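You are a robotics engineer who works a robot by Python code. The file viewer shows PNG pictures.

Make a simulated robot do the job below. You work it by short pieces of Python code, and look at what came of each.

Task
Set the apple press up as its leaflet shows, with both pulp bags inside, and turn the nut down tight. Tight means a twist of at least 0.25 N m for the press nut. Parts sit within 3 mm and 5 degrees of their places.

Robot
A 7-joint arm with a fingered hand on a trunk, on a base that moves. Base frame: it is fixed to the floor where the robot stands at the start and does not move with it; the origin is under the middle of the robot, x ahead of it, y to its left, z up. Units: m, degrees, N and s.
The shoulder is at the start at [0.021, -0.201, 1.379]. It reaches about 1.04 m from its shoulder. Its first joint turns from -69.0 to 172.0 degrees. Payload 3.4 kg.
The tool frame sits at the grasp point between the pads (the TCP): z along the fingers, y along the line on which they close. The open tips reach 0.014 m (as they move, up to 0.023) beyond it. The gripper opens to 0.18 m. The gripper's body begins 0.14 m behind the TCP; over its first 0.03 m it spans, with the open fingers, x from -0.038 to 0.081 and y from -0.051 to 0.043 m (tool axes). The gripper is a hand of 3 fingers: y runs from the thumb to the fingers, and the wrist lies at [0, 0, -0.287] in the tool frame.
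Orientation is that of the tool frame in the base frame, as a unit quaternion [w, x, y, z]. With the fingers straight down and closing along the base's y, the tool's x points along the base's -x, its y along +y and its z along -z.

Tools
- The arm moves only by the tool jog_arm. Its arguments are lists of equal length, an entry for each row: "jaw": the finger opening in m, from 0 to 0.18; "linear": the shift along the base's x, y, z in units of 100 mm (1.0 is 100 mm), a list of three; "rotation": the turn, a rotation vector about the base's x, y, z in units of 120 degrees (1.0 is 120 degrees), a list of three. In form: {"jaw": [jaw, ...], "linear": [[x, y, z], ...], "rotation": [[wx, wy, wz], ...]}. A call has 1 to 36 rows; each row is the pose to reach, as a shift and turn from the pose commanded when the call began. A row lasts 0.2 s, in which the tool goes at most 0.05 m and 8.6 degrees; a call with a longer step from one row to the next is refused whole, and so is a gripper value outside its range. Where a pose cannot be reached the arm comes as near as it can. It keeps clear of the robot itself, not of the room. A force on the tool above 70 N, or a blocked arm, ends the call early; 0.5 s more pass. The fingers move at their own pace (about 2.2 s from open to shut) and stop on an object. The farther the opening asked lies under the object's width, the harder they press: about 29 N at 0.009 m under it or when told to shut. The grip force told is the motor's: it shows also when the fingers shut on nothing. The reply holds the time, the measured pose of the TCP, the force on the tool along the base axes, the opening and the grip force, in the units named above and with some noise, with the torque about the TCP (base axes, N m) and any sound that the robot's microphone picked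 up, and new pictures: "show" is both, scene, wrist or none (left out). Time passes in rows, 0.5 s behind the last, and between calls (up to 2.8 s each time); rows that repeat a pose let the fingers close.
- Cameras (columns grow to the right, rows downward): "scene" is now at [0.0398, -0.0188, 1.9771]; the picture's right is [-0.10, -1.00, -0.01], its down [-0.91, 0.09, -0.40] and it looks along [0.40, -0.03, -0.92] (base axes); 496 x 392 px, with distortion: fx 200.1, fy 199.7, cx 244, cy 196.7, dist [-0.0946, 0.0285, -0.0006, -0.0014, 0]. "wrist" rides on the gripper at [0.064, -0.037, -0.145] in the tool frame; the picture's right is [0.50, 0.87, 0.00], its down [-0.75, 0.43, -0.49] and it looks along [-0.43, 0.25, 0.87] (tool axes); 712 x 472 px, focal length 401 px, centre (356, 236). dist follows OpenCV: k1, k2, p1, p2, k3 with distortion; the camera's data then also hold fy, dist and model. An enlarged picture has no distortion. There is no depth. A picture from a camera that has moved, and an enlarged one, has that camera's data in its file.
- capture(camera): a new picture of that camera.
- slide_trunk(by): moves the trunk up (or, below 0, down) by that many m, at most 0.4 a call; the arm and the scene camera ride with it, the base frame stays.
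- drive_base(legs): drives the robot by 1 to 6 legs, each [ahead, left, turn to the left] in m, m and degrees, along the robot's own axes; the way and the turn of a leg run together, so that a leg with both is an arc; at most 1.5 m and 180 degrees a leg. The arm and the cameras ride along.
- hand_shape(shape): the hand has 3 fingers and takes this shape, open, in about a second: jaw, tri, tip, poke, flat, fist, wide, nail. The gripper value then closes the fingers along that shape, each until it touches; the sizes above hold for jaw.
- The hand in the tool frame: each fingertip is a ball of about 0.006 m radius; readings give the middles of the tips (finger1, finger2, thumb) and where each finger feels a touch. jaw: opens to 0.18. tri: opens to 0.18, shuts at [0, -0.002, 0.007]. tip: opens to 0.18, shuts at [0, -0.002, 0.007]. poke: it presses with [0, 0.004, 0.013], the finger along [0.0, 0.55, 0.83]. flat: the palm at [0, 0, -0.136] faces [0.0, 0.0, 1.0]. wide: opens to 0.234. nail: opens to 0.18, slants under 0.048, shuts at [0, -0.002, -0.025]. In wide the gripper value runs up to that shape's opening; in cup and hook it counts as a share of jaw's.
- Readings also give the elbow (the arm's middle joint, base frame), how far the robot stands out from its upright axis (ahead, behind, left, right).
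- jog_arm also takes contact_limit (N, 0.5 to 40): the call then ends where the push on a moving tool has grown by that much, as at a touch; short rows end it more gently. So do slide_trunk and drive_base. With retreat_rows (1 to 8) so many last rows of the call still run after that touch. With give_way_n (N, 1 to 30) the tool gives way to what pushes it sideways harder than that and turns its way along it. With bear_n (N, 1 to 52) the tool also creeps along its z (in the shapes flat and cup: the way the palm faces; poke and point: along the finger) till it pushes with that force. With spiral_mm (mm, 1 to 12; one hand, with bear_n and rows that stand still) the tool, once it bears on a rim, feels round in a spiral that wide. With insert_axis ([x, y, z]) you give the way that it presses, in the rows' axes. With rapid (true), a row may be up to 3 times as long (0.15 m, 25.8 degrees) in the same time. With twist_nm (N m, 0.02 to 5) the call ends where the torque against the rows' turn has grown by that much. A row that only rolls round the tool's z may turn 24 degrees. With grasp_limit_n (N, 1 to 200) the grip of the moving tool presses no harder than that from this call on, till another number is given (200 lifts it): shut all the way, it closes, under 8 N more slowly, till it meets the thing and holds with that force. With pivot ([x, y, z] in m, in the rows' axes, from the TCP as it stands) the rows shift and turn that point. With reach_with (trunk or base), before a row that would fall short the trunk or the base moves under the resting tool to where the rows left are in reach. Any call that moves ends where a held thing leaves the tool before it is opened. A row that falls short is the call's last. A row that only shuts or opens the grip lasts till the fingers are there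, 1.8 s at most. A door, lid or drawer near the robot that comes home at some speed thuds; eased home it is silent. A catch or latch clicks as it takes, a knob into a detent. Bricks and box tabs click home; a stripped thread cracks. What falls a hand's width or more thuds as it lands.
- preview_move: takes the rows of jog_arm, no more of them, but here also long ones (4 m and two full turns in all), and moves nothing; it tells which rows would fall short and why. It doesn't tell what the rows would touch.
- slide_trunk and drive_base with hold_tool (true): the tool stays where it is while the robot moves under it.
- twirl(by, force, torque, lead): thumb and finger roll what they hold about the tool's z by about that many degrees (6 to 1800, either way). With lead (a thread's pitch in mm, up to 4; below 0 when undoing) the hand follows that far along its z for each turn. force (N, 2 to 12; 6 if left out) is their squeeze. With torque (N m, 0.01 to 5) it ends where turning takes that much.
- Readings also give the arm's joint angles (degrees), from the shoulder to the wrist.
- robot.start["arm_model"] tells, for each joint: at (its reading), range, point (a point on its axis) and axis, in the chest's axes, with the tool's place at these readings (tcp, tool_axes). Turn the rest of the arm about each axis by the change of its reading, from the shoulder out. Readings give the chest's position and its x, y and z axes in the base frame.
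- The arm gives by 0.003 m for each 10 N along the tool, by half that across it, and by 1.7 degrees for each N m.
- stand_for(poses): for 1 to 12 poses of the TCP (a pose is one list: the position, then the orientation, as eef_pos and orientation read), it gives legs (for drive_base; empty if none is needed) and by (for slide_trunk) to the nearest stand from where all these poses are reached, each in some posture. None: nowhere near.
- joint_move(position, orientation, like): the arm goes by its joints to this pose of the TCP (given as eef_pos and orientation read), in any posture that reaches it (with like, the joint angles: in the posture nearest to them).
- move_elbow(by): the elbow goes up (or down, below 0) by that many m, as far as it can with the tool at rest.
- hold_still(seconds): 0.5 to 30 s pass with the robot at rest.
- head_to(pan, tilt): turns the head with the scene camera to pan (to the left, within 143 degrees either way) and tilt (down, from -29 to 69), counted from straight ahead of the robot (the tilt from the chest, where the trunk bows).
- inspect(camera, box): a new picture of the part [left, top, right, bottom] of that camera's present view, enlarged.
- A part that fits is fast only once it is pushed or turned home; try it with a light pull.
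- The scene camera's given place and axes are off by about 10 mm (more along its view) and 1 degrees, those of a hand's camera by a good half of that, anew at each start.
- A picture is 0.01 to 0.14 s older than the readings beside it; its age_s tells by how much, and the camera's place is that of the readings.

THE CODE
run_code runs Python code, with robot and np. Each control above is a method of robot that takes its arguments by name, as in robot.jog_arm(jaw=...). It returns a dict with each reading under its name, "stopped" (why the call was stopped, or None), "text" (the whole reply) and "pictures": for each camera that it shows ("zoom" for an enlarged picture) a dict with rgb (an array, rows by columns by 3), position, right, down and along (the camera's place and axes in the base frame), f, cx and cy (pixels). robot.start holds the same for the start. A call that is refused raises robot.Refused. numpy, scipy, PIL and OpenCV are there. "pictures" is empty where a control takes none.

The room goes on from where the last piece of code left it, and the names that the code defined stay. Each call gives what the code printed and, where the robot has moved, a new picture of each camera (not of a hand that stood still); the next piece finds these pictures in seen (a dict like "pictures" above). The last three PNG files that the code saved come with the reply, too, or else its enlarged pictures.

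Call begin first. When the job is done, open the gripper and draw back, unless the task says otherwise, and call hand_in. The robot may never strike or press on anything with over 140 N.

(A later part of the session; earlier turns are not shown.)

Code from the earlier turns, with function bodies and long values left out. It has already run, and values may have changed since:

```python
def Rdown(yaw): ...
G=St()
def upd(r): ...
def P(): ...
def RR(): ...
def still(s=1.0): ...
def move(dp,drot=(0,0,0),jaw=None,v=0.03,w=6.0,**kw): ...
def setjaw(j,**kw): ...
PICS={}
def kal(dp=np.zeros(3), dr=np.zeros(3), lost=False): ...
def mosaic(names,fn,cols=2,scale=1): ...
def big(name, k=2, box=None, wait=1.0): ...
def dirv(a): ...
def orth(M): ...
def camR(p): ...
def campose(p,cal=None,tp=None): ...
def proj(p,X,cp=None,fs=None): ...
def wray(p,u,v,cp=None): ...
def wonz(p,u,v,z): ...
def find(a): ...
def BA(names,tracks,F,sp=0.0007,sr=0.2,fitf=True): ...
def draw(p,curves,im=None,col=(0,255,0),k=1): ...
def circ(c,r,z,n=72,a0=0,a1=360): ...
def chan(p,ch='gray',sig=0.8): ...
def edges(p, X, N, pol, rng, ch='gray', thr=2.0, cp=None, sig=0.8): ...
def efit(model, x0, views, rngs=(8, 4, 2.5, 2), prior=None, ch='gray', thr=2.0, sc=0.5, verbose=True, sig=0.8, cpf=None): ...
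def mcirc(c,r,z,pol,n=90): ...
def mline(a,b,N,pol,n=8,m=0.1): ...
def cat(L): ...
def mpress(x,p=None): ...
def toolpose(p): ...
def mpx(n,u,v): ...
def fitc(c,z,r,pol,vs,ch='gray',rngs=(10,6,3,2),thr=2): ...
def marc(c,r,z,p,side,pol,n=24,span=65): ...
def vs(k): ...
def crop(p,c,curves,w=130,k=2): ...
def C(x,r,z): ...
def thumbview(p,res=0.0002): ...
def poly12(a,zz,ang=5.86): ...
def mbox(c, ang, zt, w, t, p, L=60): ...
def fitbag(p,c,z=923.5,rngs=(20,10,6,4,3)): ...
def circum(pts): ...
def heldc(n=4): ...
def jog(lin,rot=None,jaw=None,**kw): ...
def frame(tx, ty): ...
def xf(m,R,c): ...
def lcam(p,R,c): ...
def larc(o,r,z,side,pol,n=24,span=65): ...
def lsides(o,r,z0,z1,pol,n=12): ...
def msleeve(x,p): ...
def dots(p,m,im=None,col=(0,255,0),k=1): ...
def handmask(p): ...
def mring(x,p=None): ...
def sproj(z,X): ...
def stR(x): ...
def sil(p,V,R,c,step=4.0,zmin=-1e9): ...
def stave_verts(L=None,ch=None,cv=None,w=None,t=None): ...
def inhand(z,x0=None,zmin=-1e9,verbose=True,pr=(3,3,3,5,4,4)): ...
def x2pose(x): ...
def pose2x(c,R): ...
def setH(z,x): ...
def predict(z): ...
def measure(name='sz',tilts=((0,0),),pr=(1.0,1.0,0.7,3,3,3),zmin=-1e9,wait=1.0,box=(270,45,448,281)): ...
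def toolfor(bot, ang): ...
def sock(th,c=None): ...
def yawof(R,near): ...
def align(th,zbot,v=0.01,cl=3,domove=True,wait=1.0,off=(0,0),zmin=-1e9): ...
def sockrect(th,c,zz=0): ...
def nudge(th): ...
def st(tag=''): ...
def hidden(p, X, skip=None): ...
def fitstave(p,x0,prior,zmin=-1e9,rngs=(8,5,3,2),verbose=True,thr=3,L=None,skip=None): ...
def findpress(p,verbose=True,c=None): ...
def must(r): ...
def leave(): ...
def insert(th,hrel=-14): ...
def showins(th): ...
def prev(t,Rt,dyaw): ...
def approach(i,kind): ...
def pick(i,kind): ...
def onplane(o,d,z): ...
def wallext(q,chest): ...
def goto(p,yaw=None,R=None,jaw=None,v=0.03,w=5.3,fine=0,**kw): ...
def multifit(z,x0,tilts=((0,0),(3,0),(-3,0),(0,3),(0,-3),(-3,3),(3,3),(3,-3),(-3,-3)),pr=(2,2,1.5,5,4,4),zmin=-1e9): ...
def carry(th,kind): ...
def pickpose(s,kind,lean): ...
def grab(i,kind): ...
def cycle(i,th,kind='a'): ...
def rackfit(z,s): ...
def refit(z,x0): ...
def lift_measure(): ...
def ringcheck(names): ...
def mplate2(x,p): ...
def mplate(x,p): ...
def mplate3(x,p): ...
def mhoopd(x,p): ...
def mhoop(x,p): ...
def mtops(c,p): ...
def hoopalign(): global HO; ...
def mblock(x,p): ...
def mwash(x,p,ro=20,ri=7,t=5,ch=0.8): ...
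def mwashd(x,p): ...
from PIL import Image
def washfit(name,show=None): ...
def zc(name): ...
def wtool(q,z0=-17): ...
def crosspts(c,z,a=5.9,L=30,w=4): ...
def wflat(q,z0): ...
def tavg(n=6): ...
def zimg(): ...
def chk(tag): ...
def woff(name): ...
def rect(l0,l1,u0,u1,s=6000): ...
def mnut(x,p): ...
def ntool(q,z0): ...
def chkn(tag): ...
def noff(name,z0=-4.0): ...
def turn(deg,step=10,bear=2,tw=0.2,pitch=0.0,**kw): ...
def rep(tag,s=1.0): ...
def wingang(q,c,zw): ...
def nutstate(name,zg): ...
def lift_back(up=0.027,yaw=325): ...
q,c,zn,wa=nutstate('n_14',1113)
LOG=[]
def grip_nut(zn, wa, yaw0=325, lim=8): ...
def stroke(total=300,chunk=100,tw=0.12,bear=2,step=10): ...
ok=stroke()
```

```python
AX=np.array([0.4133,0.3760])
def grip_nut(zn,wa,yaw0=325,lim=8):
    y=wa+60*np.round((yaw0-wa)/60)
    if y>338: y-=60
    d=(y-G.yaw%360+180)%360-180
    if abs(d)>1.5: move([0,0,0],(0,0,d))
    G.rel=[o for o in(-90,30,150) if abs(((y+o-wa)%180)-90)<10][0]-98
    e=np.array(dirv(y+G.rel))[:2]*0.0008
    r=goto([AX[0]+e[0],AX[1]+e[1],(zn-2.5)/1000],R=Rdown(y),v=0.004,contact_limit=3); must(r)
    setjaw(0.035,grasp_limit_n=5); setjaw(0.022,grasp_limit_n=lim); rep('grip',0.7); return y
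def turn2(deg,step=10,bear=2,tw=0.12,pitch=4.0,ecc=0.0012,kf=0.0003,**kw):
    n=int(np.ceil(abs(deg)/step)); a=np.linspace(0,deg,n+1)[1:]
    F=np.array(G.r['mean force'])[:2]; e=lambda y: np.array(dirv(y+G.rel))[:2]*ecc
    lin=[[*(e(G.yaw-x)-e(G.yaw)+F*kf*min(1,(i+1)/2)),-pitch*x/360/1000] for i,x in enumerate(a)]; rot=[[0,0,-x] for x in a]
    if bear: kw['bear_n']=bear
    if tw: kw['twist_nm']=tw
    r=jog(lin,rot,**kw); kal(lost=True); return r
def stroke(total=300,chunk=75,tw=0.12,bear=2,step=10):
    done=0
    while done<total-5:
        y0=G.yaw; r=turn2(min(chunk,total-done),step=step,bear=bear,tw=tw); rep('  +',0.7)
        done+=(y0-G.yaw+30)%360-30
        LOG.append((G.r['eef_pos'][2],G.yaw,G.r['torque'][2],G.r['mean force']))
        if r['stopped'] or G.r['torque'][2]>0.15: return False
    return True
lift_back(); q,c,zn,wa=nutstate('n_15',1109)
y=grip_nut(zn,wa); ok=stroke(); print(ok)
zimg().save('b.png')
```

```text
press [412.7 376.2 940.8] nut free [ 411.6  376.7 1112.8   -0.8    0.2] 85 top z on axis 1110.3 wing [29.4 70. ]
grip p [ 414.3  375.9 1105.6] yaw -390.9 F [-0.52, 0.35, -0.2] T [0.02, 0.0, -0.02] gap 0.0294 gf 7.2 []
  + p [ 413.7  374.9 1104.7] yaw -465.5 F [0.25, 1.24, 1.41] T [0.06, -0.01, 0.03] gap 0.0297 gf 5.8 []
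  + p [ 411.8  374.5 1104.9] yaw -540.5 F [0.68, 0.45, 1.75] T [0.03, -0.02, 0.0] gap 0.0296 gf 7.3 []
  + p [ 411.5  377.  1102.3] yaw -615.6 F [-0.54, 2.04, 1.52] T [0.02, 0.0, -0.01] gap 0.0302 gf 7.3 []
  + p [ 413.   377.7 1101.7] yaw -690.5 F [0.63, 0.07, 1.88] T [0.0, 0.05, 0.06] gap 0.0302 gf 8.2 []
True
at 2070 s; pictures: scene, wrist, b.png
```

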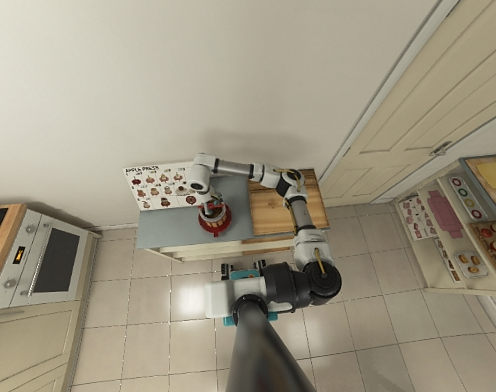

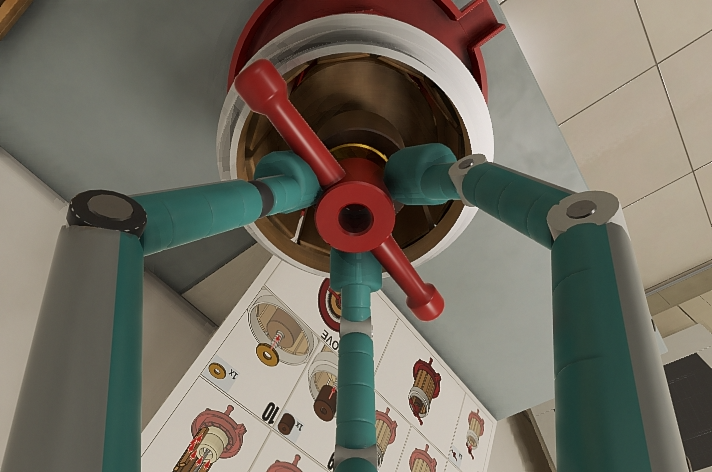

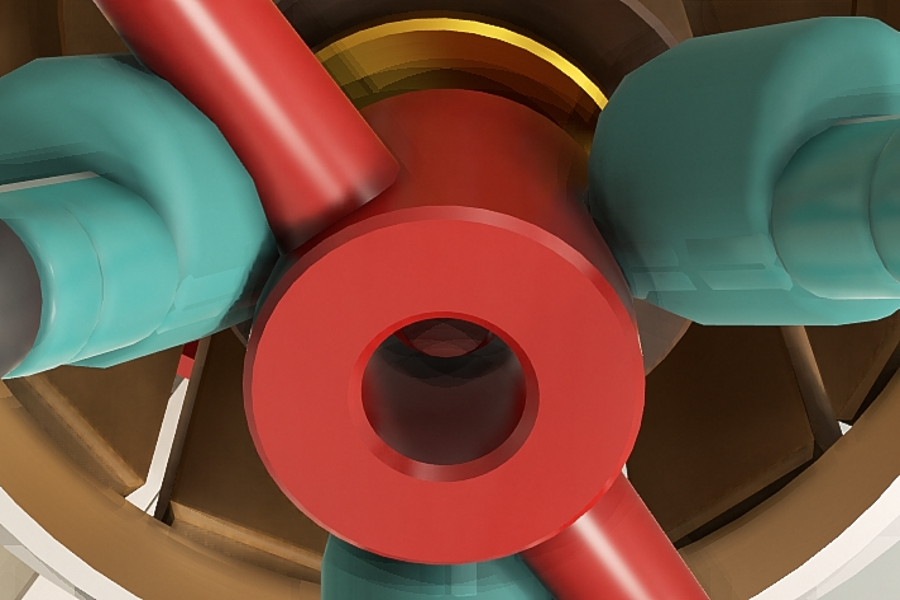

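```python
for k in range(2):
    zg=P()[2]*1000+4
    lift_back(); q,c,zn,wa=nutstate('n_16',zg)
    y=grip_nut(zn,wa); ok=stroke(); print(ok)
    if not ok: print(G.last['text']); break
zimg().save('b.png')
```

```text
2.1, 0.18, 2.16] T [-0.02, 0.05, -0.03] gap 0.0268 gf 8.3 []
  + p [ 414.9  377.9 1094.4] yaw -1446.9 F [-1.93, 0.36, 2.11] T [0.0, 0.03, 0.02] gap 0.0268 gf 7.8 []
  + p [ 414.9  377.9 1094.4] yaw -1446.9 F [-2.16, 0.11, 2.26] T [0.0, 0.01, 0.0] gap 0.0268 gf 8.7 []
  + p [ 414.9  377.9 1094.4] yaw -1446.9 F [-2.13, 0.44, 2.23] T [-0.05, 0.03, 0.0] gap 0.0268 gf 7.8 []
  + p [ 414.9  377.9 1094.4] yaw -1446.9 F [-2.16, 0.21, 2.03] T [-0.04, 0.04, -0.02] gap 0.0268 gf 8.0 []
  + p [ 414.9  377.9 1094.3] yaw -1446.9 F [-1.87, 0.18, 1.96] T [-0.02, -0.02, -0.02] gap 0.0268 gf 7.4 []
  + p [ 414.9  377.9 1094.3] yaw -1446.9 F [-2.23, 0.19, 2.25] T [0.01, 0.04, 0.01] gap 0.0268 gf 7.8 []
  + p [ 414.9  377.9 1094.3] yaw -1446.9 F [-2.39, 0.47, 2.41] T [-0.03, 0.02, -0.03] gap 0.0268 gf 7.8 []
  + p [ 414.9  377.9 1094.3] yaw -1446.9 F [-2.66, 0.38, 2.11] T [-0.01, 0.05, -0.04] gap 0.0268 gf 8.4 []
  + p [ 414.9  377.9 1094.3] yaw -1446.9 F [-2.23, 0.15, 1.92] T [-0.03, 0.03, -0.03] gap 0.0268 gf 8.0 []
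  + p [ 414.9  377.9 1094.3] yaw -1446.9 F [-2.27, 0.24, 1.93] T [-0.03, 0.02, -0.02] gap 0.0268 gf 7.5 []
  + p [ 414.9  377.9 1094.3] yaw -1446.9 F [-2.01, 0.19, 2.12] T [0.0, 0.03, -0.04] gap 0.0268 gf 7.9 []
  + p [ 414.9  377.9 1094.3] yaw -1446.9 F [-2.38, 0.33, 2.03] T [-0.02, 0.03, -0.03] gap 0.0268 gf 8.8 []
  + p [ 415.   377.8 1094.4] yaw -1446.9 F [-2.9, 0.24, 2.18] T [0.01, 0.04, 0.01] gap 0.0269 gf 7.9 []
  + p [ 415.   377.8 1094.4] yaw -1446.9 F [-2.17, -0.34, 2.35] T [0.0, 0.0, -0.05] gap 0.0269 gf 8.8 []
  + p [ 415.   377.8 1094.4] yaw -1446.9 F [-1.9, -0.45, 2.04] T [-0.01, 0.06, -0.04] gap 0.0269 gf 8.4 []
  + p [ 415.   377.8 1094.4] yaw -1446.9 F [-2.09, -0.32, 2.53] T [0.01, 0.08, -0.04] gap 0.0269 gf 7.9 []
  + p [ 415.   377.8 1094.4] yaw -1446.9 F [-2.11, -0.41, 2.42] T [-0.03, 0.04, -0.01] gap 0.0269 gf 7.5 []
  + p [ 414.9  377.8 1094.3] yaw -1446.9 F [-2.02, 0.12, 2.21] T [0.06, 0.08, -0.02] gap 0.0266 gf 7.8 []
  + p [ 415.   377.8 1094.3] yaw -1446.9 F [-2.35, -0.05, 1.77] T [0.0, 0.03, -0.07] gap 0.0272 gf 8.5 []
  + p [ 415.   377.8 1094.3] yaw -1446.9 F [-2.15, -0.41, 1.99] T [-0.01, 0.03, -0.01] gap 0.0272 gf 7.7 []
  + p [ 415.   377.8 1094.3] yaw -1446.9 F [-2.22, -0.45, 1.78] T [0.01, 0.06, -0.02] gap 0.0272 gf 8.1 []
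  + p [ 414.9  377.9 1094.4] yaw -1446.9 F [-2.43, -0.2, 2.19] T [0.02, 0.0, -0.01] gap 0.0268 gf 7.8 []
  + p [ 414.9  377.9 1094.4] yaw -1446.9 F [-2.28, -0.26, 1.98] T [0.0, 0.06, -0.01] gap 0.0268 gf 7.9 []
  + p [ 414.8  377.8 1094.3] yaw -1446.9 F [-2.65, -0.29, 1.65] T [-0.03, -0.02, 0.03] gap 0.027 gf 8.0 []
  + p [ 414.8  377.7 1094.3] yaw -1446.9 F [-2.84, -0.41, 2.2] T [0.0, 0.05, -0.02] gap 0.027 gf 7.7 []
  + p [ 414.8  377.7 1094.3] yaw -1446.9 F [-2.63, -0.31, 1.83] T [-0.03, 0.01, -0.03] gap 0.027 gf 8.0 []
  + p [ 414.8  377.7 1094.3] yaw -1446.9 F [-2.52, -0.34, 2.04] T [-0.02, 0.04, -0.02] gap 0.027 gf 7.7 []
  + p [ 414.8  377.7 1094.3] yaw -1446.9 F [-2.74, -0.58, 2.2] T [-0.03, 0.0, 0.0] gap 0.027 gf 8.2 []
  + p [ 414.8  377.7 1094.3] yaw -1446.9 F [-2.52, -0.79, 2.18] T [0.02, -0.02, -0.02] gap 0.027 gf 8.0 []
  + p [ 414.8  377.7 1094.3] yaw -1446.9 F [-2.49, -0.23, 1.69] T [0.01, 0.06, -0.03] gap 0.027 gf 8.3 []
  + p [ 414.8  377.7 1094.3] yaw -1446.9 F [-2.53, -0.64, 1.84] T [0.0, 0.05, -0.02] gap 0.027 gf 8.5 []
  + p [ 414.8  377.7 1094.3] yaw -1446.9 F [-2.38, -0.4, 2.22] T [-0.03, 0.05, -0.04] gap 0.027 gf 8.6 []
  + p [ 414.9  377.8 1094.4] yaw -1446.9 F [-2.77, -0.35, 2.46] T [-0.01, 0.04, -0.03] gap 0.0265 gf 7.8 []
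  + p [ 414.9  377.9 1094.4] yaw -1446.9 F [-2.06, -0.36, 2.48] T [0.01, 0.08, -0.01] gap 0.0265 gf 8.0 []
  + p [ 414.9  377.8 1094.4] yaw -1446.9 F [-2.47, -0.03, 1.9] T [-0.01, 0.02, -0.06] gap 0.0265 gf 8.5 []
  + p [ 414.9  377.8 1094.3] yaw -1446.9 F [-2.23, -0.33, 2.12] T [-0.01, -0.01, -0.02] gap 0.0269 gf 8.2 []
  + p [ 414.9  377.8 1094.3] yaw -1446.9 F [-2.23, -0.04, 2.13] T [-0.02, 0.03, -0.01] gap 0.0269 gf 7.8 []
  + p [ 414.9  377.8 1094.3] yaw -1446.9 F [-2.49, -0.17, 2.0] T [0.01, 0.02, -0.05] gap 0.0269 gf 7.4 []
  + p [ 414.9  377.8 1094.3] yaw -1446.9 F [-2.01, -0.28, 1.61] T [0.04, 0.08, -0.02] gap 0.0269 gf 8.0 []
  + p [ 414.9  377.8 1094.3] yaw -1446.9 F [-2.53, -0.51, 2.12] T [0.01, 0.03, -0.01] gap 0.0269 gf 8.0 []
  + p [ 414.9  377.8 1094.3] yaw -1446.9 F [-2.43, -0.34, 1.88] T [0.04, 0.03, -0.03] gap 0.0269 gf 8.0 []
  + p [ 414.9  377.8 1094.3] yaw -1446.9 F [-2.55, -0.46, 2.1] T [0.0, 0.0, -0.03] gap 0.0269 gf 8.1 []
  + p [ 414.9  377.8 1094.3] yaw -1446.9 F [-2.39, -0.22, 1.61] T [0.01, 0.03, -0.03] gap 0.0269 gf 7.9 []
  + p [ 414.9  377.8 1094.3] yaw -1446.9 F [-2.39, -0.29, 1.71] T [-0.02, 0.07, -0.06] gap 0.0269 gf 8.1 []
  + p [ 414.9  377.8 1094.3] yaw -1446.9 F [-2.61, -0.1, 1.96] T [-0.02, 0.02, 0.0] gap 0.0269 gf 8.0 []
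  + p [ 414.9  378.  1094.3] yaw -1446.9 F [-2.16, 0.24, 2.23] T [-0.02, 0.01, 0.01] gap 0.0264 gf 8.0 []
  + p [ 414.9  377.9 1094.3] yaw -1446.9 F [-2.23, -0.09, 2.11] T [0.02, 0.02, 0.01] gap 0.0264 gf 8.0 []
  + p [ 414.9  377.9 1094.3] yaw -1446.9 F [-2.22, -0.09, 2.13] T [-0.03, 0.0, -0.01] gap 0.0264 gf 7.9 []
  + p [ 414.9  377.9 1094.3] yaw -1446.9 F [-2.24, 0.37, 2.02] T [-0.04, 0.04, 0.02] gap 0.0264 gf 8.1 []
  + p [ 414.9  377.9 1094.3] yaw -1446.9 F [-2.14, 0.38, 2.15] T [0.0, 0.06, -0.04] gap 0.0264 gf 8.0 []
  + p [ 415.   377.9 1094.3] yaw -1446.9 F [-2.24, -0.09, 1.78] T [-0.01, 0.09, 0.02] gap 0.0271 gf 8.1 []
  + p [ 414.9  377.9 1094.3] yaw -1446.9 F [-2.54, -0.14, 1.93] T [-0.01, 0.12, -0.04] gap 0.0271 gf 7.9 []
  + p [ 414.9  377.9 1094.3] yaw -1446.9 F [-2.04, -0.31, 1.89] T [0.02, 0.03, -0.03] gap 0.0271 gf 7.8 []
  + p [ 414.9  377.9 1094.3] yaw -1446.9 F [-2.0, 0.26, 1.95] T [-0.02, 0.02, -0.03] gap 0.0271 gf 7.8 []
  + p [ 414.9  377.9 1094.3] yaw -1446.9 F [-2.14, -0.05, 1.66] T [0.03, 0.06, -0.04] gap 0.0271 gf 8.5 []
  + p [ 415.   377.7 1094.2] yaw -1446.9 F [-2.41, -0.25, 1.7] T [0.0, 0.04, -0.04] gap 0.0272 gf 8.3 []
  + p [ 414.9  377.8 1094.2] yaw -1446.9 F [-2.5, -0.5, 2.01] T [-0.02, 0.07, -0.03] gap 0.0272 gf 7.9 []
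  + p [ 414.9  378.  1094.4] yaw -1446.9 F [-2.58, -0.6, 1.95] T [-0.05, 0.0, 0.01] gap 0.0266 gf 8.4 []
  + p [ 414.9  378.  1094.4] yaw -1446.9 F [-2.08, -0.01, 2.42] T [-0.01, 0.03, 0.0] gap 0.0266 gf 8.0 []
  + p [ 414.9  377.9 1094.4] yaw -1446.9 F [-2.21, 0.08, 2.16] T [0.02, 0.02, -0.02] gap 0.0266 gf 7.7 []
  + p [ 415.   377.8 1094.3] yaw -1446.9 F [-2.24, -0.21, 1.66] T [0.02, 0.01, -0.03] gap 0.0266 gf 7.9 []
  + p [ 415.   377.8 1094.3] yaw -1446.9 F [-2.38, -0.1, 1.8] T [-0.01, 0.04, 0.03] gap 0.0266 gf 8.2 []
  + p [ 415.   377.9 1094.3] yaw -1446.9 F [-2.24, -0.5, 2.21] T [0.01, -0.01, -0.01] gap 0.0266 gf 8.7 []
  + p [ 415.   377.9 1094.3] yaw -1446.9 F [-2.34, -0.23, 2.07] T [-0.02, 0.04, -0.04] gap 0.0266 gf 7.7 []
  + p [ 415.   377.9 1094.3] yaw -1446.9 F [-2.49, -0.32, 1.56] T [0.01, 0.04, -0.02] gap 0.0266 gf 8.3 []
  + p [ 415.   377.9 1094.3] yaw -1446.9 F [-2.13, -0.11, 1.96] T [0.01, 0.01, -0.03] gap 0.0266 gf 8.3 []
  + p [ 415.   377.9 1094.3] yaw -1446.9 F [-2.17, -0.05, 1.88] T [0.0, 0.02, -0.04] gap 0.0266 gf 7.9 []
  + p [ 415.   378.  1094.1] yaw -1446.9 F [-2.1, 0.16, 1.38] T [0.0, 0.03, 0.0] gap 0.0281 gf 8.2 []
  + p [ 415.   378.  1094.1] yaw -1446.9 F [-2.22, -0.06, 1.23] T [0.02, 0.02, -0.02] gap 0.0282 gf 7.9 []
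Traceback (most recent call last):
  File "code150", line 4, in <module>
    y=grip_nut(zn,wa); ok=stroke(); print(ok)
                          ~~~~~~^^
  File "code149", line 21, in stroke
    y0=G.yaw; r=turn2(min(chunk,total-done),step=step,bear=bear,tw=tw); rep('  +',0.7)
                ~~~~~^^^^^^^^^^^^^^^^^^^^^^^^^^^^^^^^^^^^^^^^^^^^^^^^^
  File "code149", line 17, in turn2
    r=jog(lin,rot,**kw); kal(lost=True); return r
  File "code40", line 7, in jog
    r=robot.jog_arm(jaw=jw,linear=(lin*10).tolist(),rotation=(rot/120).tolist(),**kw)
<run_path>.BrokenOff: this piece has run for an hour
at 3348 s; pictures: scene, wrist, 2854_zoom.png, 2855_zoom.png, 2856_zoom.png
```

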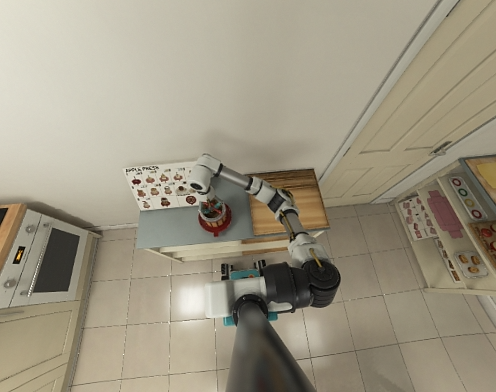

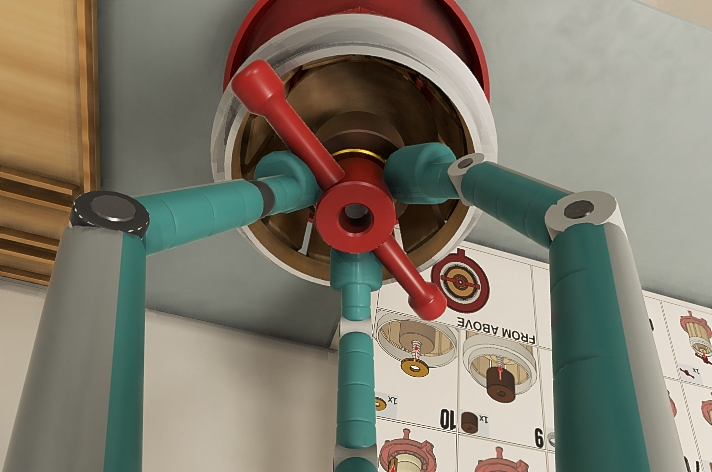

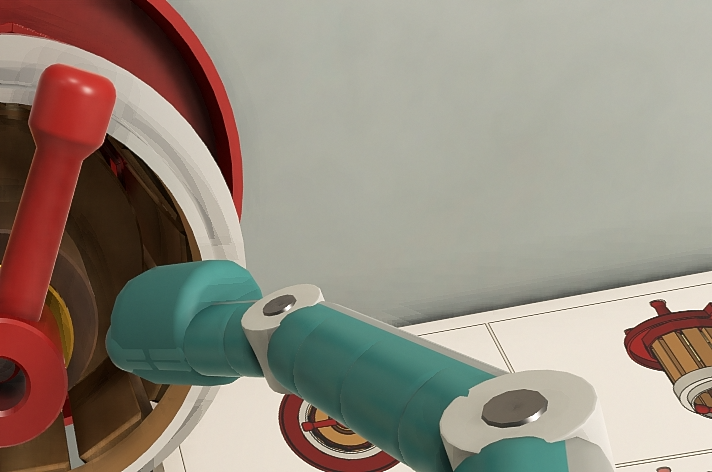

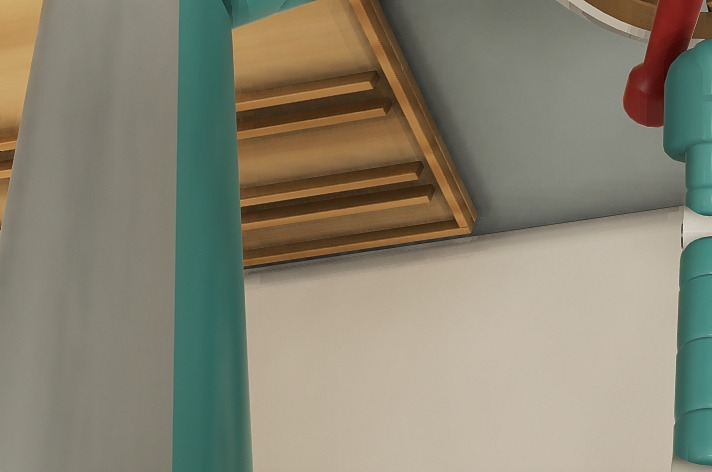

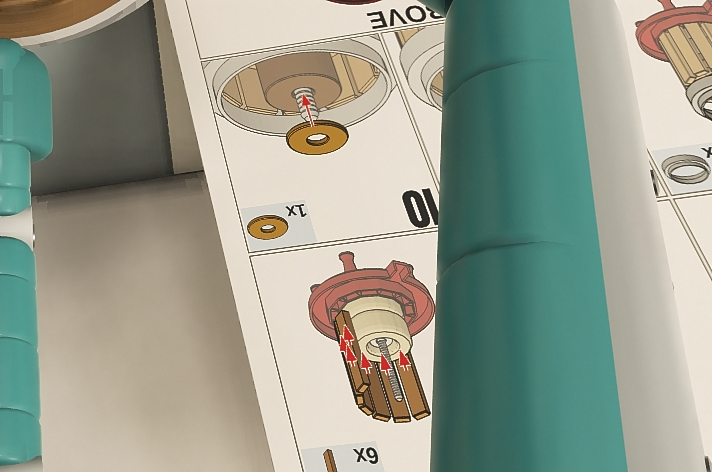

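```python
print(len(LOG))
for l in LOG[:26]: print(l)
print('max |Tz|',max(abs(l[2]) for l in LOG),'max side',max(np.hypot(*l[3][:2]) for l in LOG),'max Fz',max(abs(l[3][2]) for l in LOG))
print(G.last['text'])
still(1.0); kal(lost=True); print(G.r['text'])
```

```text
1119
(1.1064, np.float64(-135.33326340136378), 0.05, [2.62, -0.62, 2.6])
(1.1053, np.float64(-235.1801661168054), 0.04, [1.42, -4.54, 2.23])
(1.1043, np.float64(-334.92985615584837), 0.05, [-2.52, -3.1, 2.48])
(1.1047, np.float64(-465.52690908896585), 0.03, [0.25, 1.24, 1.41])
(1.1049, np.float64(-540.4585915878804), 0.0, [0.68, 0.45, 1.75])
(1.1023, np.float64(-615.6190480543384), -0.01, [-0.54, 2.04, 1.52])
(1.1017, np.float64(-690.454580331055), 0.06, [0.63, 0.07, 1.88])
(1.1004, np.float64(-820.3892468966035), 0.06, [-1.25, 0.86, 1.69])
(1.1008, np.float64(-895.4142723235026), 0.02, [1.76, -0.69, 0.27])
(1.1003, np.float64(-970.3690397404265), 0.06, [-0.26, -0.71, 2.17])
(1.0986, np.float64(-1045.1958476154537), 0.06, [-1.18, -0.82, 0.91])
(1.0986, np.float64(-1235.9870021828117), 0.01, [-0.82, -0.11, 2.43])
(1.0971, np.float64(-1310.6712073449432), -0.01, [0.04, 0.11, 2.09])
(1.0975, np.float64(-1385.9980547067055), 0.03, [0.15, 0.02, -0.21])
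(1.0964, np.float64(-1445.9593416164194), 0.05, [1.26, 0.59, 0.85])
(1.0963, np.float64(-1446.423498740483), 0.04, [0.54, 0.26, 2.61])
(1.0963, np.float64(-1446.88053450008), 0.01, [-1.79, -0.33, 4.8])
(1.0964, np.float64(-1446.88053450008), 0.03, [-2.08, 0.2, 4.73])
(1.0964, np.float64(-1446.7661198261528), 0.02, [-1.97, -0.21, 4.44])
(1.0964, np.float64(-1446.7661198261528), 0.04, [-2.34, -0.2, 5.16])
(1.0964, np.float64(-1446.7661198261528), 0.06, [-1.8, -0.15, 4.86])
(1.0963, np.float64(-1446.7661198261528), 0.08, [-2.01, -0.4, 4.61])
(1.0963, np.float64(-1446.7661198261528), 0.09, [-2.01, 0.06, 4.46])
(1.0963, np.float64(-1446.7661198261528), 0.07, [-2.39, -0.36, 4.67])
(1.0963, np.float64(-1446.7661198261528), 0.08, [-2.26, -0.38, 4.53])
(1.0963, np.float64(-1446.7661198261528), 0.06, [-2.01, -0.64, 4.55])
max |Tz| 0.09 max side 4.756889740155851 max Fz 5.16
clock: 3346.8
eef_pos: [0.415, 0.378, 1.0941]
orientation: [0.002, 0.06, 0.998, 0.002]
contact_force: [-1.8, -0.6, 1.1]
torque: [0.0, 0.07, 0.0]
finger_gap: 0.0281
grasp_force: 7.9
shape: tip
fingertips: [[0.0182, 0.0086, 0.007], [-0.0149, 0.0077, 0.006], [-0.0002, -0.0199, 0.0074]]
touch: [[0.0152, 0.0068, 0.0073], [-0.0119, 0.0053, 0.0062], [-0.0008, -0.0175, 0.0058]]
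joint angles: [57.9, 1.4, -58.4, 89.7, -126.6, 115.1, 173.0]
elbow: [0.3695, 0.0472, 1.2495]
out of reach, approached as far as the arm can: row 1 (row 1: joint 6, 7 at its end (1 is at the shoulder); short by 0.0 m and 7.0 degrees)
joints allow a turn about the tool's z of: [0.0, -350.0]
trunk travel left (down, up): [-0.545, -0.002]
robot x, y, heading: [-0.0003, 0.1958, 5.7]
stands out: [0.543, 0.271, 0.271, 0.276]
chest position: [0.0039, 0.1941, 1.4382]
chest axes: [[0.9951, 0.0989, -0.0014], [-0.0989, 0.9951, 0.0014], [0.0016, -0.0013, 1.0]]
head pan, tilt: [-5.5, 66.3]
clock: 3348.9
eef_pos: [0.415, 0.378, 1.0941]
orientation: [0.002, 0.06, 0.998, 0.002]
contact_force: [-1.2, 0.2, 1.3]
mean force: [-2.28, 0.3, 1.62]
torque: [0.01, 0.03, -0.02]
finger_gap: 0.0282
grasp_force: 7.2
shape: tip
fingertips: [[0.0182, 0.0086, 0.007], [-0.0149, 0.0077, 0.006], [-0.0002, -0.0199, 0.0074]]
touch: [[0.0154, 0.0066, 0.0065], [-0.0114, 0.0047, 0.0056], [-0.0003, -0.0171, 0.0059]]
joint angles: [57.9, 1.4, -58.4, 89.7, -126.6, 115.1, 173.0]
elbow: [0.3695, 0.0472, 1.2495]
trunk travel left (down, up): [-0.545, -0.002]
robot x, y, heading: [-0.0003, 0.1958, 5.7]
stands out: [0.543, 0.271, 0.271, 0.276]
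chest position: [0.0038, 0.1942, 1.4382]
chest axes: [[0.9951, 0.0989, -0.0014], [-0.0989, 0.9951, 0.0014], [0.0016, -0.0013, 1.0]]
head pan, tilt: [-5.5, 66.3]
at 3349 s; pictures: scene, wrist
```

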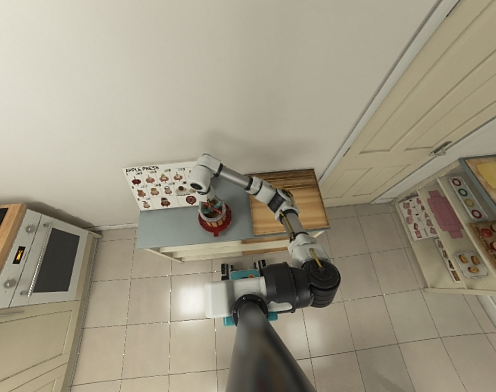

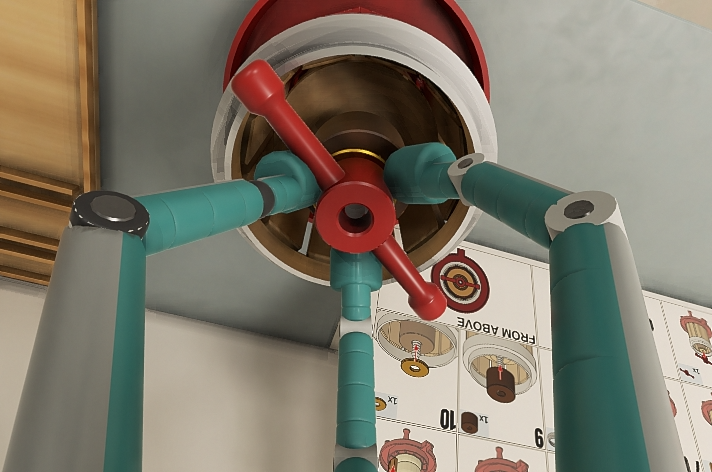

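```python
G.yaw=(G.yaw+90)%360-90; print(G.yaw)
r=setjaw(0.052); still(0.5); st('open')
r=jog([[0,0,0.004*(i+1)] for i in range(7)],[[0,0,0.4*(i+1)] for i in range(7)]); print(r['stopped']); still(0.5); st('up')
assert P()[2]>1.118
r=jog([[0,0,0.002]]*6,[[0,0,10*(i+1)] for i in range(6)]); still(0.5); st('turned')
r=upd(robot.move_elbow(by=0.13)); kal(lost=True); still(0.5); st('elbow'); print(G.r['elbow'])
q,c,zn,wa=nutstate('n_17',1100); Image.fromarray(q['rgb']).save('a.png')
```

```text
-6.880534500080103
open p [0.4158 0.3774 1.0944] yaw -6.9 tilt [0.4 0.2] F [0.31, 0.25, -0.09] Tz 0.01 gap 0.0519 gf 0.0 q [58, 1, -58, 90, -127, 115, 173]  
None
up p [0.4157 0.3785 1.1229] yaw -4.5 tilt [0.2 0.1] F [-0.11, -0.32, 0.12] Tz -0.02 gap 0.0519 gf 0.1 q [62, 1, -60, 89, -122, 116, 173]  
Traceback (most recent call last):
  File "code152", line 5, in <module>
    r=jog([[0,0,0.002]]*6,[[0,0,10*(i+1)] for i in range(6)]); still(0.5); st('turned')
  File "code40", line 7, in jog
    r=robot.jog_arm(jaw=jw,linear=(lin*10).tolist(),rotation=(rot/120).tolist(),**kw)
Refused: row 1 steps farther than a row can; nothing moved
at 3353 s; pictures: scene, wrist
```

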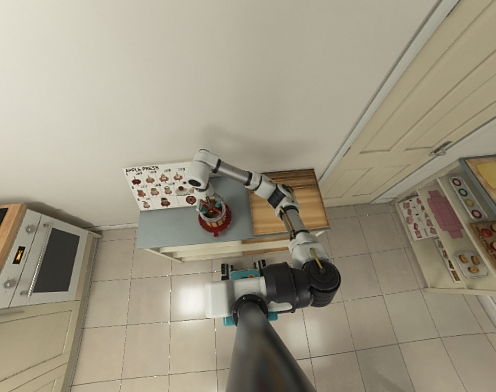

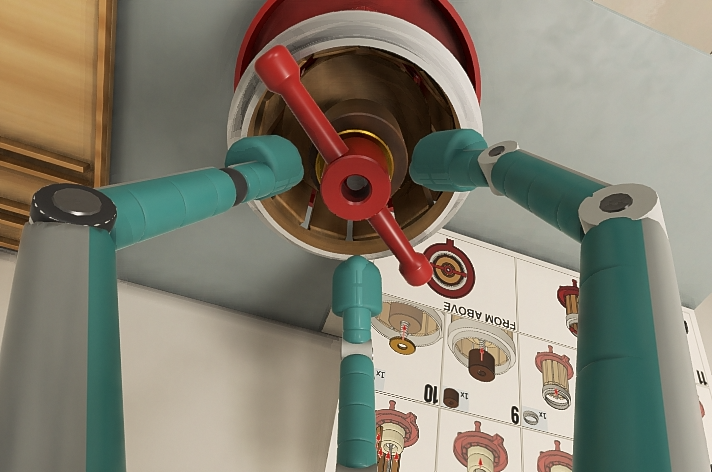

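```python
r=jog([[0,0,0.001*(i+1)] for i in range(10)],[[0,0,7*(i+1)] for i in range(10)]); still(0.5); st('turned')
r=upd(robot.move_elbow(by=0.13)); kal(lost=True); still(0.5); st('elbow'); print(G.r['elbow'])
q,c,zn,wa=nutstate('n_17',1100); Image.fromarray(q['rgb']).save('a.png')
```

```text
turned p [0.4169 0.3775 1.1324] yaw 65.7 tilt [0.1 0.5] F [0.16, -0.19, -0.4] Tz 0.01 gap 0.0519 gf 0.1 q [79, 6, -80, 88, -101, 98, 110]  
elbow p [0.4164 0.3785 1.1328] yaw 65.8 tilt [0.1 0.5] F [0.14, -0.13, -0.15] Tz 0.01 gap 0.0519 gf 0.2 q [101, 6, -106, 88, -78, 76, 110]  
[0.4186, 0.0322, 1.5005]
press [414.6 377.9 941.1] nut free [ 414.4  377.5 1101.8   -0.4    0.9] 89 top z on axis 1100.8 wing [58. 68.]
at 3359 s; pictures: scene, wrist, a.png
```

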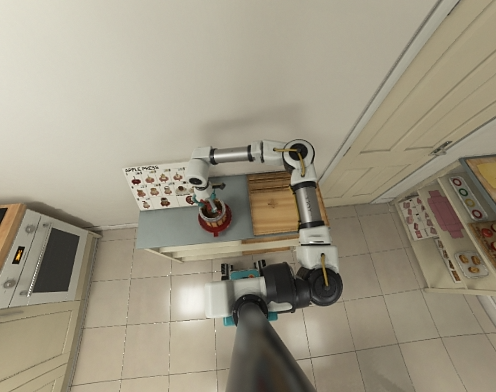

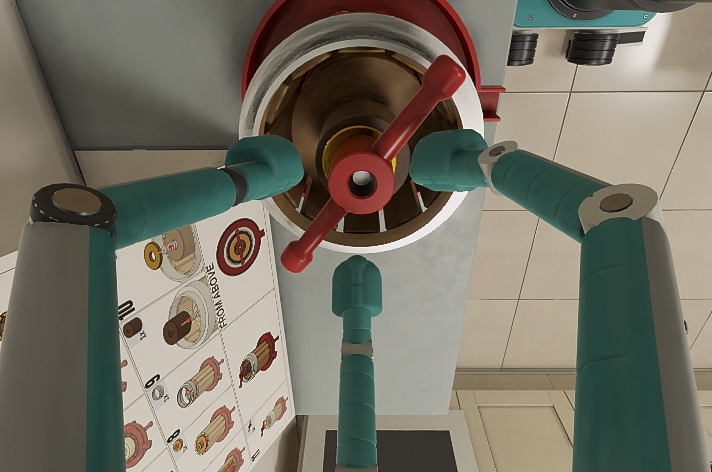

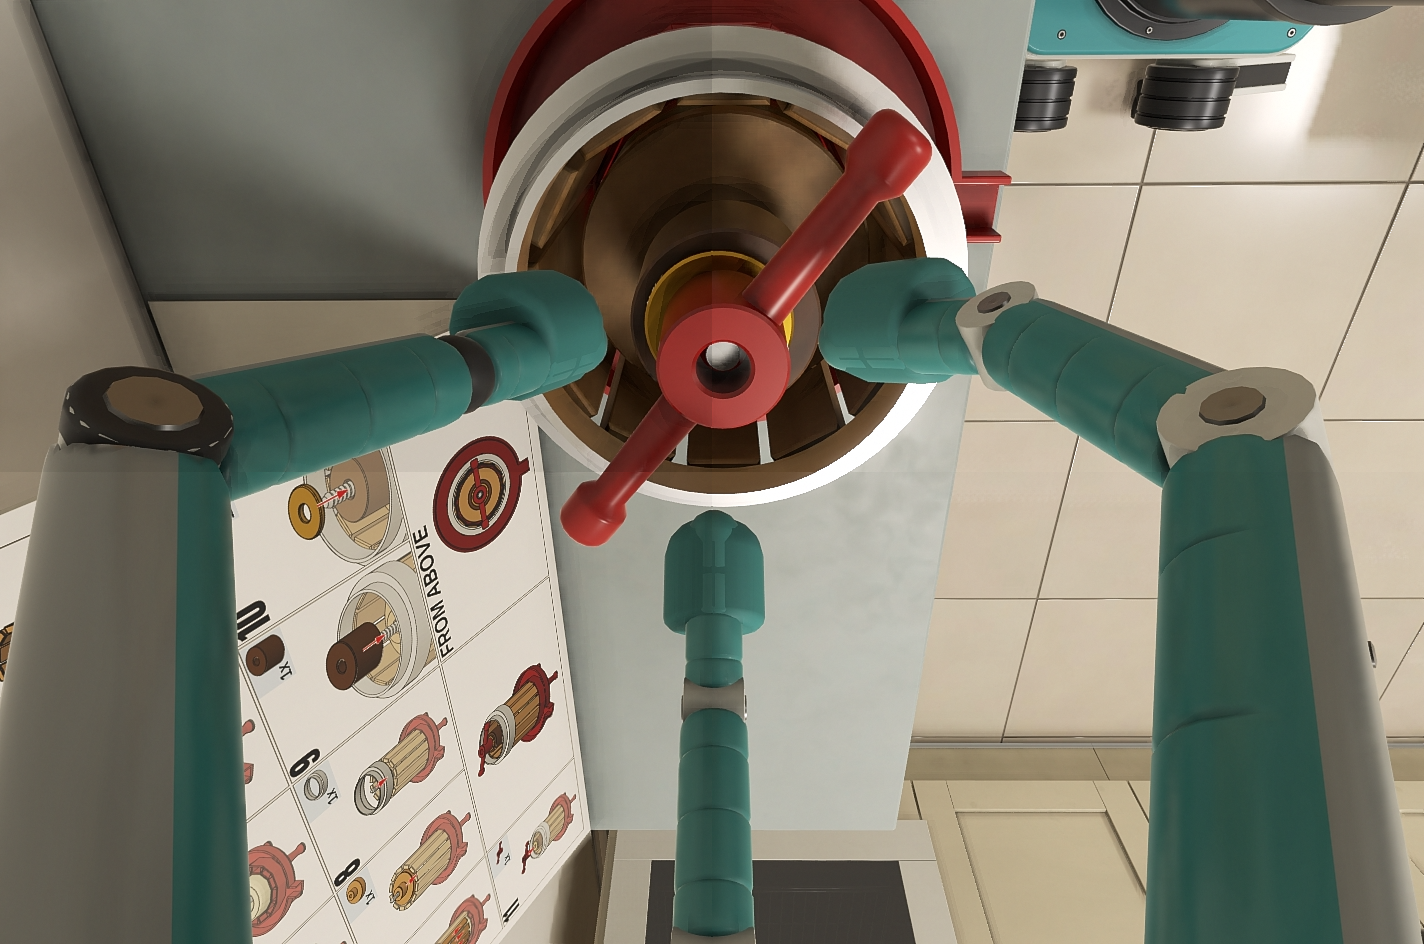

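```python
print('spout',[np.round(wonz(q,u,v,0.93)*1000,1) for u,v in((1010,177),(1000,238))])
r=upd(robot.move_elbow(by=-0.105)); kal(lost=True); still(0.5); st('elbow')
def q7(): return G.r['joint angles'][6]
def wind(to_q7=-150):
    d=q7()-to_q7; n=int(np.ceil(abs(d)/16))
    if n: must(jog([[0,0,0]]*n,[[0,0,d*(i+1)/n] for i in range(n)]))
    still(0.5); G.yaw=G.yaw%360
def lift_back(up=0.027):
    r=setjaw(0.052); still(0.5)
    z=P()[2]+up
    r=goto([AX[0],AX[1],z],R=RR(),v=0.008)
    if r['stopped']: must(goto([AX[0],AX[1],z],R=RR(),v=0.008))
    wind()
def tz(n=5):
    T=[]
    for i in range(n): still(0.5); T.append(G.r['torque'][2])
    return float(np.mean(T))
def stroke(chunk=30,tw=0.1,bear=2,step=6,tstop=0.13,nmax=12):
    for i in range(nmax):
        if q7()+chunk>160: return 'range'
        r=turn2(chunk,step=step,bear=bear,tw=tw); rep('  +',0.5); T=tz(3); print('      Tz %.3f q7 %.0f'%(T,q7()), [l for l in r['text'].split('\n') if 'sound' in l or 'hear' in l or 'reach' in l])
        if r['stopped']: return r['stopped']
        if T>tstop: return 'torque'
    return 'n'
wind(-125); goto([AX[0],AX[1],1.126],yaw=G.yaw,v=0.004); st('wound')
q,c,zn,wa=nutstate('n_18',1100.8)
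y=grip_nut(zn+0.5,wa,yaw0=305,lim=12)
print(stroke()); zimg().save('b.png')
```

```text
spout [array([297.3, 353.7, 930. ]), array([294.6, 378.5, 930. ])]
elbow p [0.4172 0.3784 1.13  ] yaw 65.8 tilt [0.1 0.5] F [0.28, -0.19, -0.04] Tz -0.01 gap 0.0519 gf 0.1 q [90, 7, -88, 88, -90, 92, 111]  
wound p [0.413  0.3767 1.1273] yaw 301.6 tilt [ 0.2 -0.1] F [-0.8, -0.2, 0.7] Tz -0.01 gap 0.0519 gf 0.1 q [90, 7, -88, 88, -90, 92, -124]  
press [414.4 376.3 940.6] nut free [ 412.8  377.3 1102.9   -1.     0.6] 100 top z on axis 1100.2 wing [56.8 38. ]
grip p [ 410.7  375.1 1097.6] yaw 296.8 F [0.93, 1.62, -0.02] T [0.04, -0.02, -0.04] gap 0.0285 gf 12.0 []
  !! stopped in row 5: the torque grew by the amount asked; the commanded pose is now the measured one | 
  + p [ 412.2  375.2 1097. ] yaw 277.7 F [-0.14, -0.32, -0.23] T [0.04, -0.04, 0.07] gap 0.0293 gf 11.8 []
      Tz 0.123 q7 -100 []
stopped in row 5: the torque grew by the amount asked; the commanded pose is now the measured one
at 3378 s; pictures: scene, wrist, b.png
```

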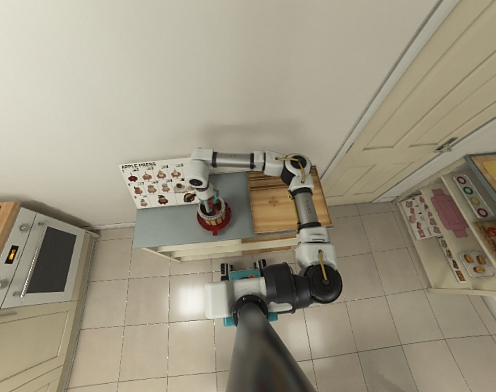

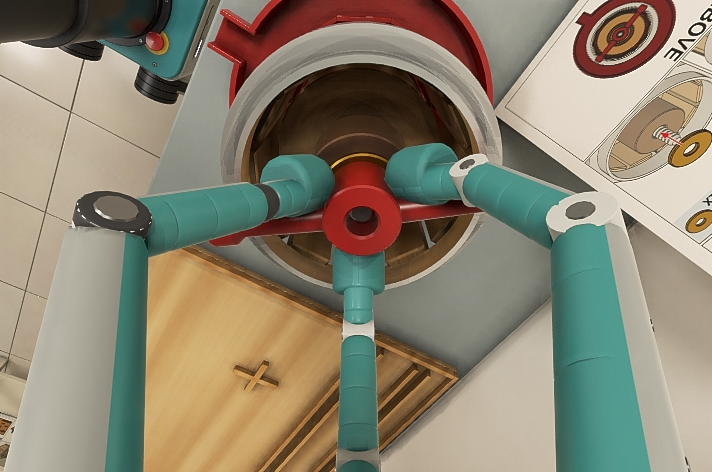

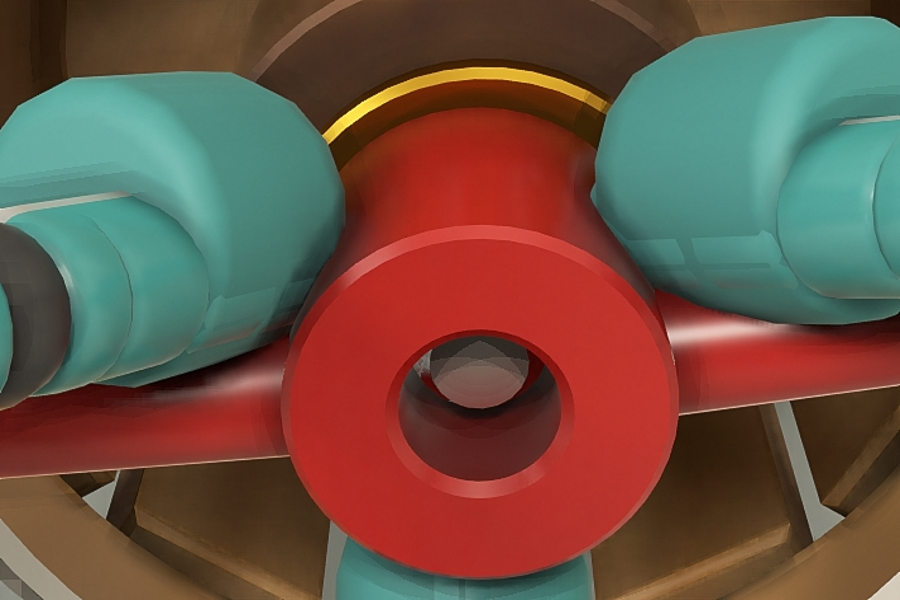

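```python
print(G.r['robot x, y, heading'],G.r['chest position'],G.r['chest axes'])
def meas(n=6):
    T=[];F=[]
    for i in range(n): still(0.5); T.append(G.r['torque']); F.append(G.r['mean force'])
    return np.mean(T,0),np.mean(F,0)
def tstate(tag):
    T,F=meas(); q=big('n_t',k=2,wait=0); c=findpress(q,verbose=False); wa=wingang(q,c,1092.0)
    print(tag,'yaw %.1f'%G.yaw,'bar %.1f(%d)'%wa,'T',np.round(T,3),'F',np.round(F,1),'z %.1f'%(P()[2]*1000),'gap',G.r['finger_gap'],'gf',G.r['grasp_force'],'press',np.round(c,1)); return T,F,wa[0]
r=setjaw(0.016,grasp_limit_n=22); T,F,wa=tstate('harder')
for k in range(4):
    r=turn2(8,step=2,bear=0,tw=0.12); 
    ex=[l for l in r['text'].split('\n') if 'sound' in l or 'hear' in l or 'reach' in l]
    if ex: print(ex)
    T,F,wa=tstate(k)
    if T[2]>0.27 or np.hypot(*F[:2])>5: break
zimg().save('b.png')
```

```text
[-0.0003, 0.1958, 5.7] [0.0046, 0.1933, 1.3998] [[0.9951, 0.0989, -0.004], [-0.0989, 0.9951, 0.0015], [0.0042, -0.0011, 1.0]]
harder yaw 277.7 bar 45.3(32) T [ 0.003 -0.022  0.143] F [-2.1 -0.2  0. ] z 1096.7 gap 0.0294 gf 22.0 press [413.8 376.7 942. ]
  !! stopped in row 4: the torque grew by the amount asked; the commanded pose is now the measured one | 
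0 yaw 270.6 bar 40.7(34) T [ 0.027 -0.005  0.252] F [-0.6  0.7 -0.1] z 1095.9 gap 0.0284 gf 21.5 press [413.5 376.  941.1]
1 yaw 263.2 bar 34.2(36) T [ 0.023 -0.025  0.357] F [-0.1  1.2  2.4] z 1096.2 gap 0.0284 gf 22.1 press [414.  376.6 941.4]
at 3391 s; pictures: scene, wrist, b.png
```

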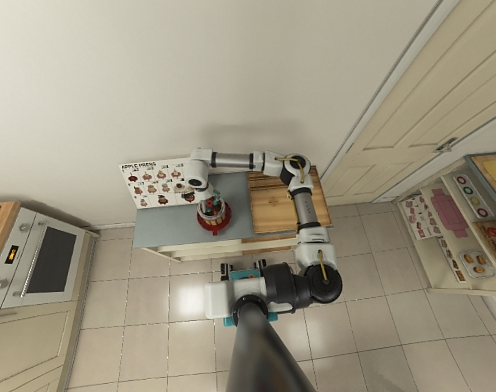

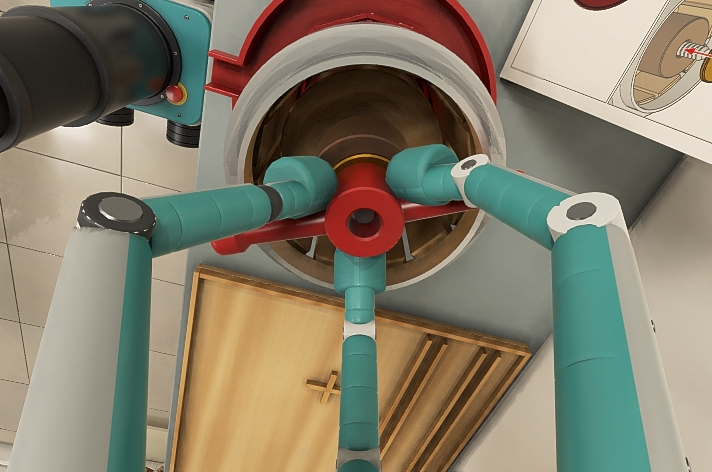

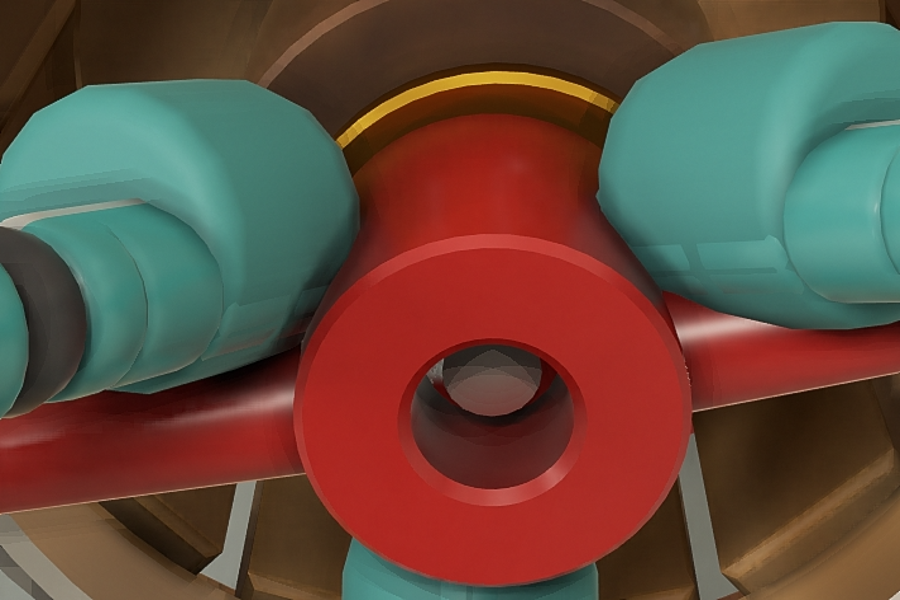

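```python
r=turn2(3,step=1,bear=0,tw=0.1)
print([l for l in r['text'].split('\n') if 'sound' in l or 'hear' in l or 'reach' in l], r['stopped'])
T,F,wa=tstate('last')
still(8); T,F,wa=tstate('held')
q=PICS['n_t']; Image.fromarray(q['rgb']).save('a.png')
```

```text
[] None
last yaw 260.0 bar 31.7(38) T [ 0.003 -0.01   0.403] F [-1.   2.7  0. ] z 1096.4 gap 0.0282 gf 22.1 press [413.8 377.1 941.1]
held yaw 260.0 bar 31.5(35) T [ 0.007 -0.013  0.4  ] F [-1.   2.9  0.1] z 1096.3 gap 0.0286 gf 22.3 press [413.8 377.1 941.2]
at 3407 s; pictures: scene, wrist, a.png
```

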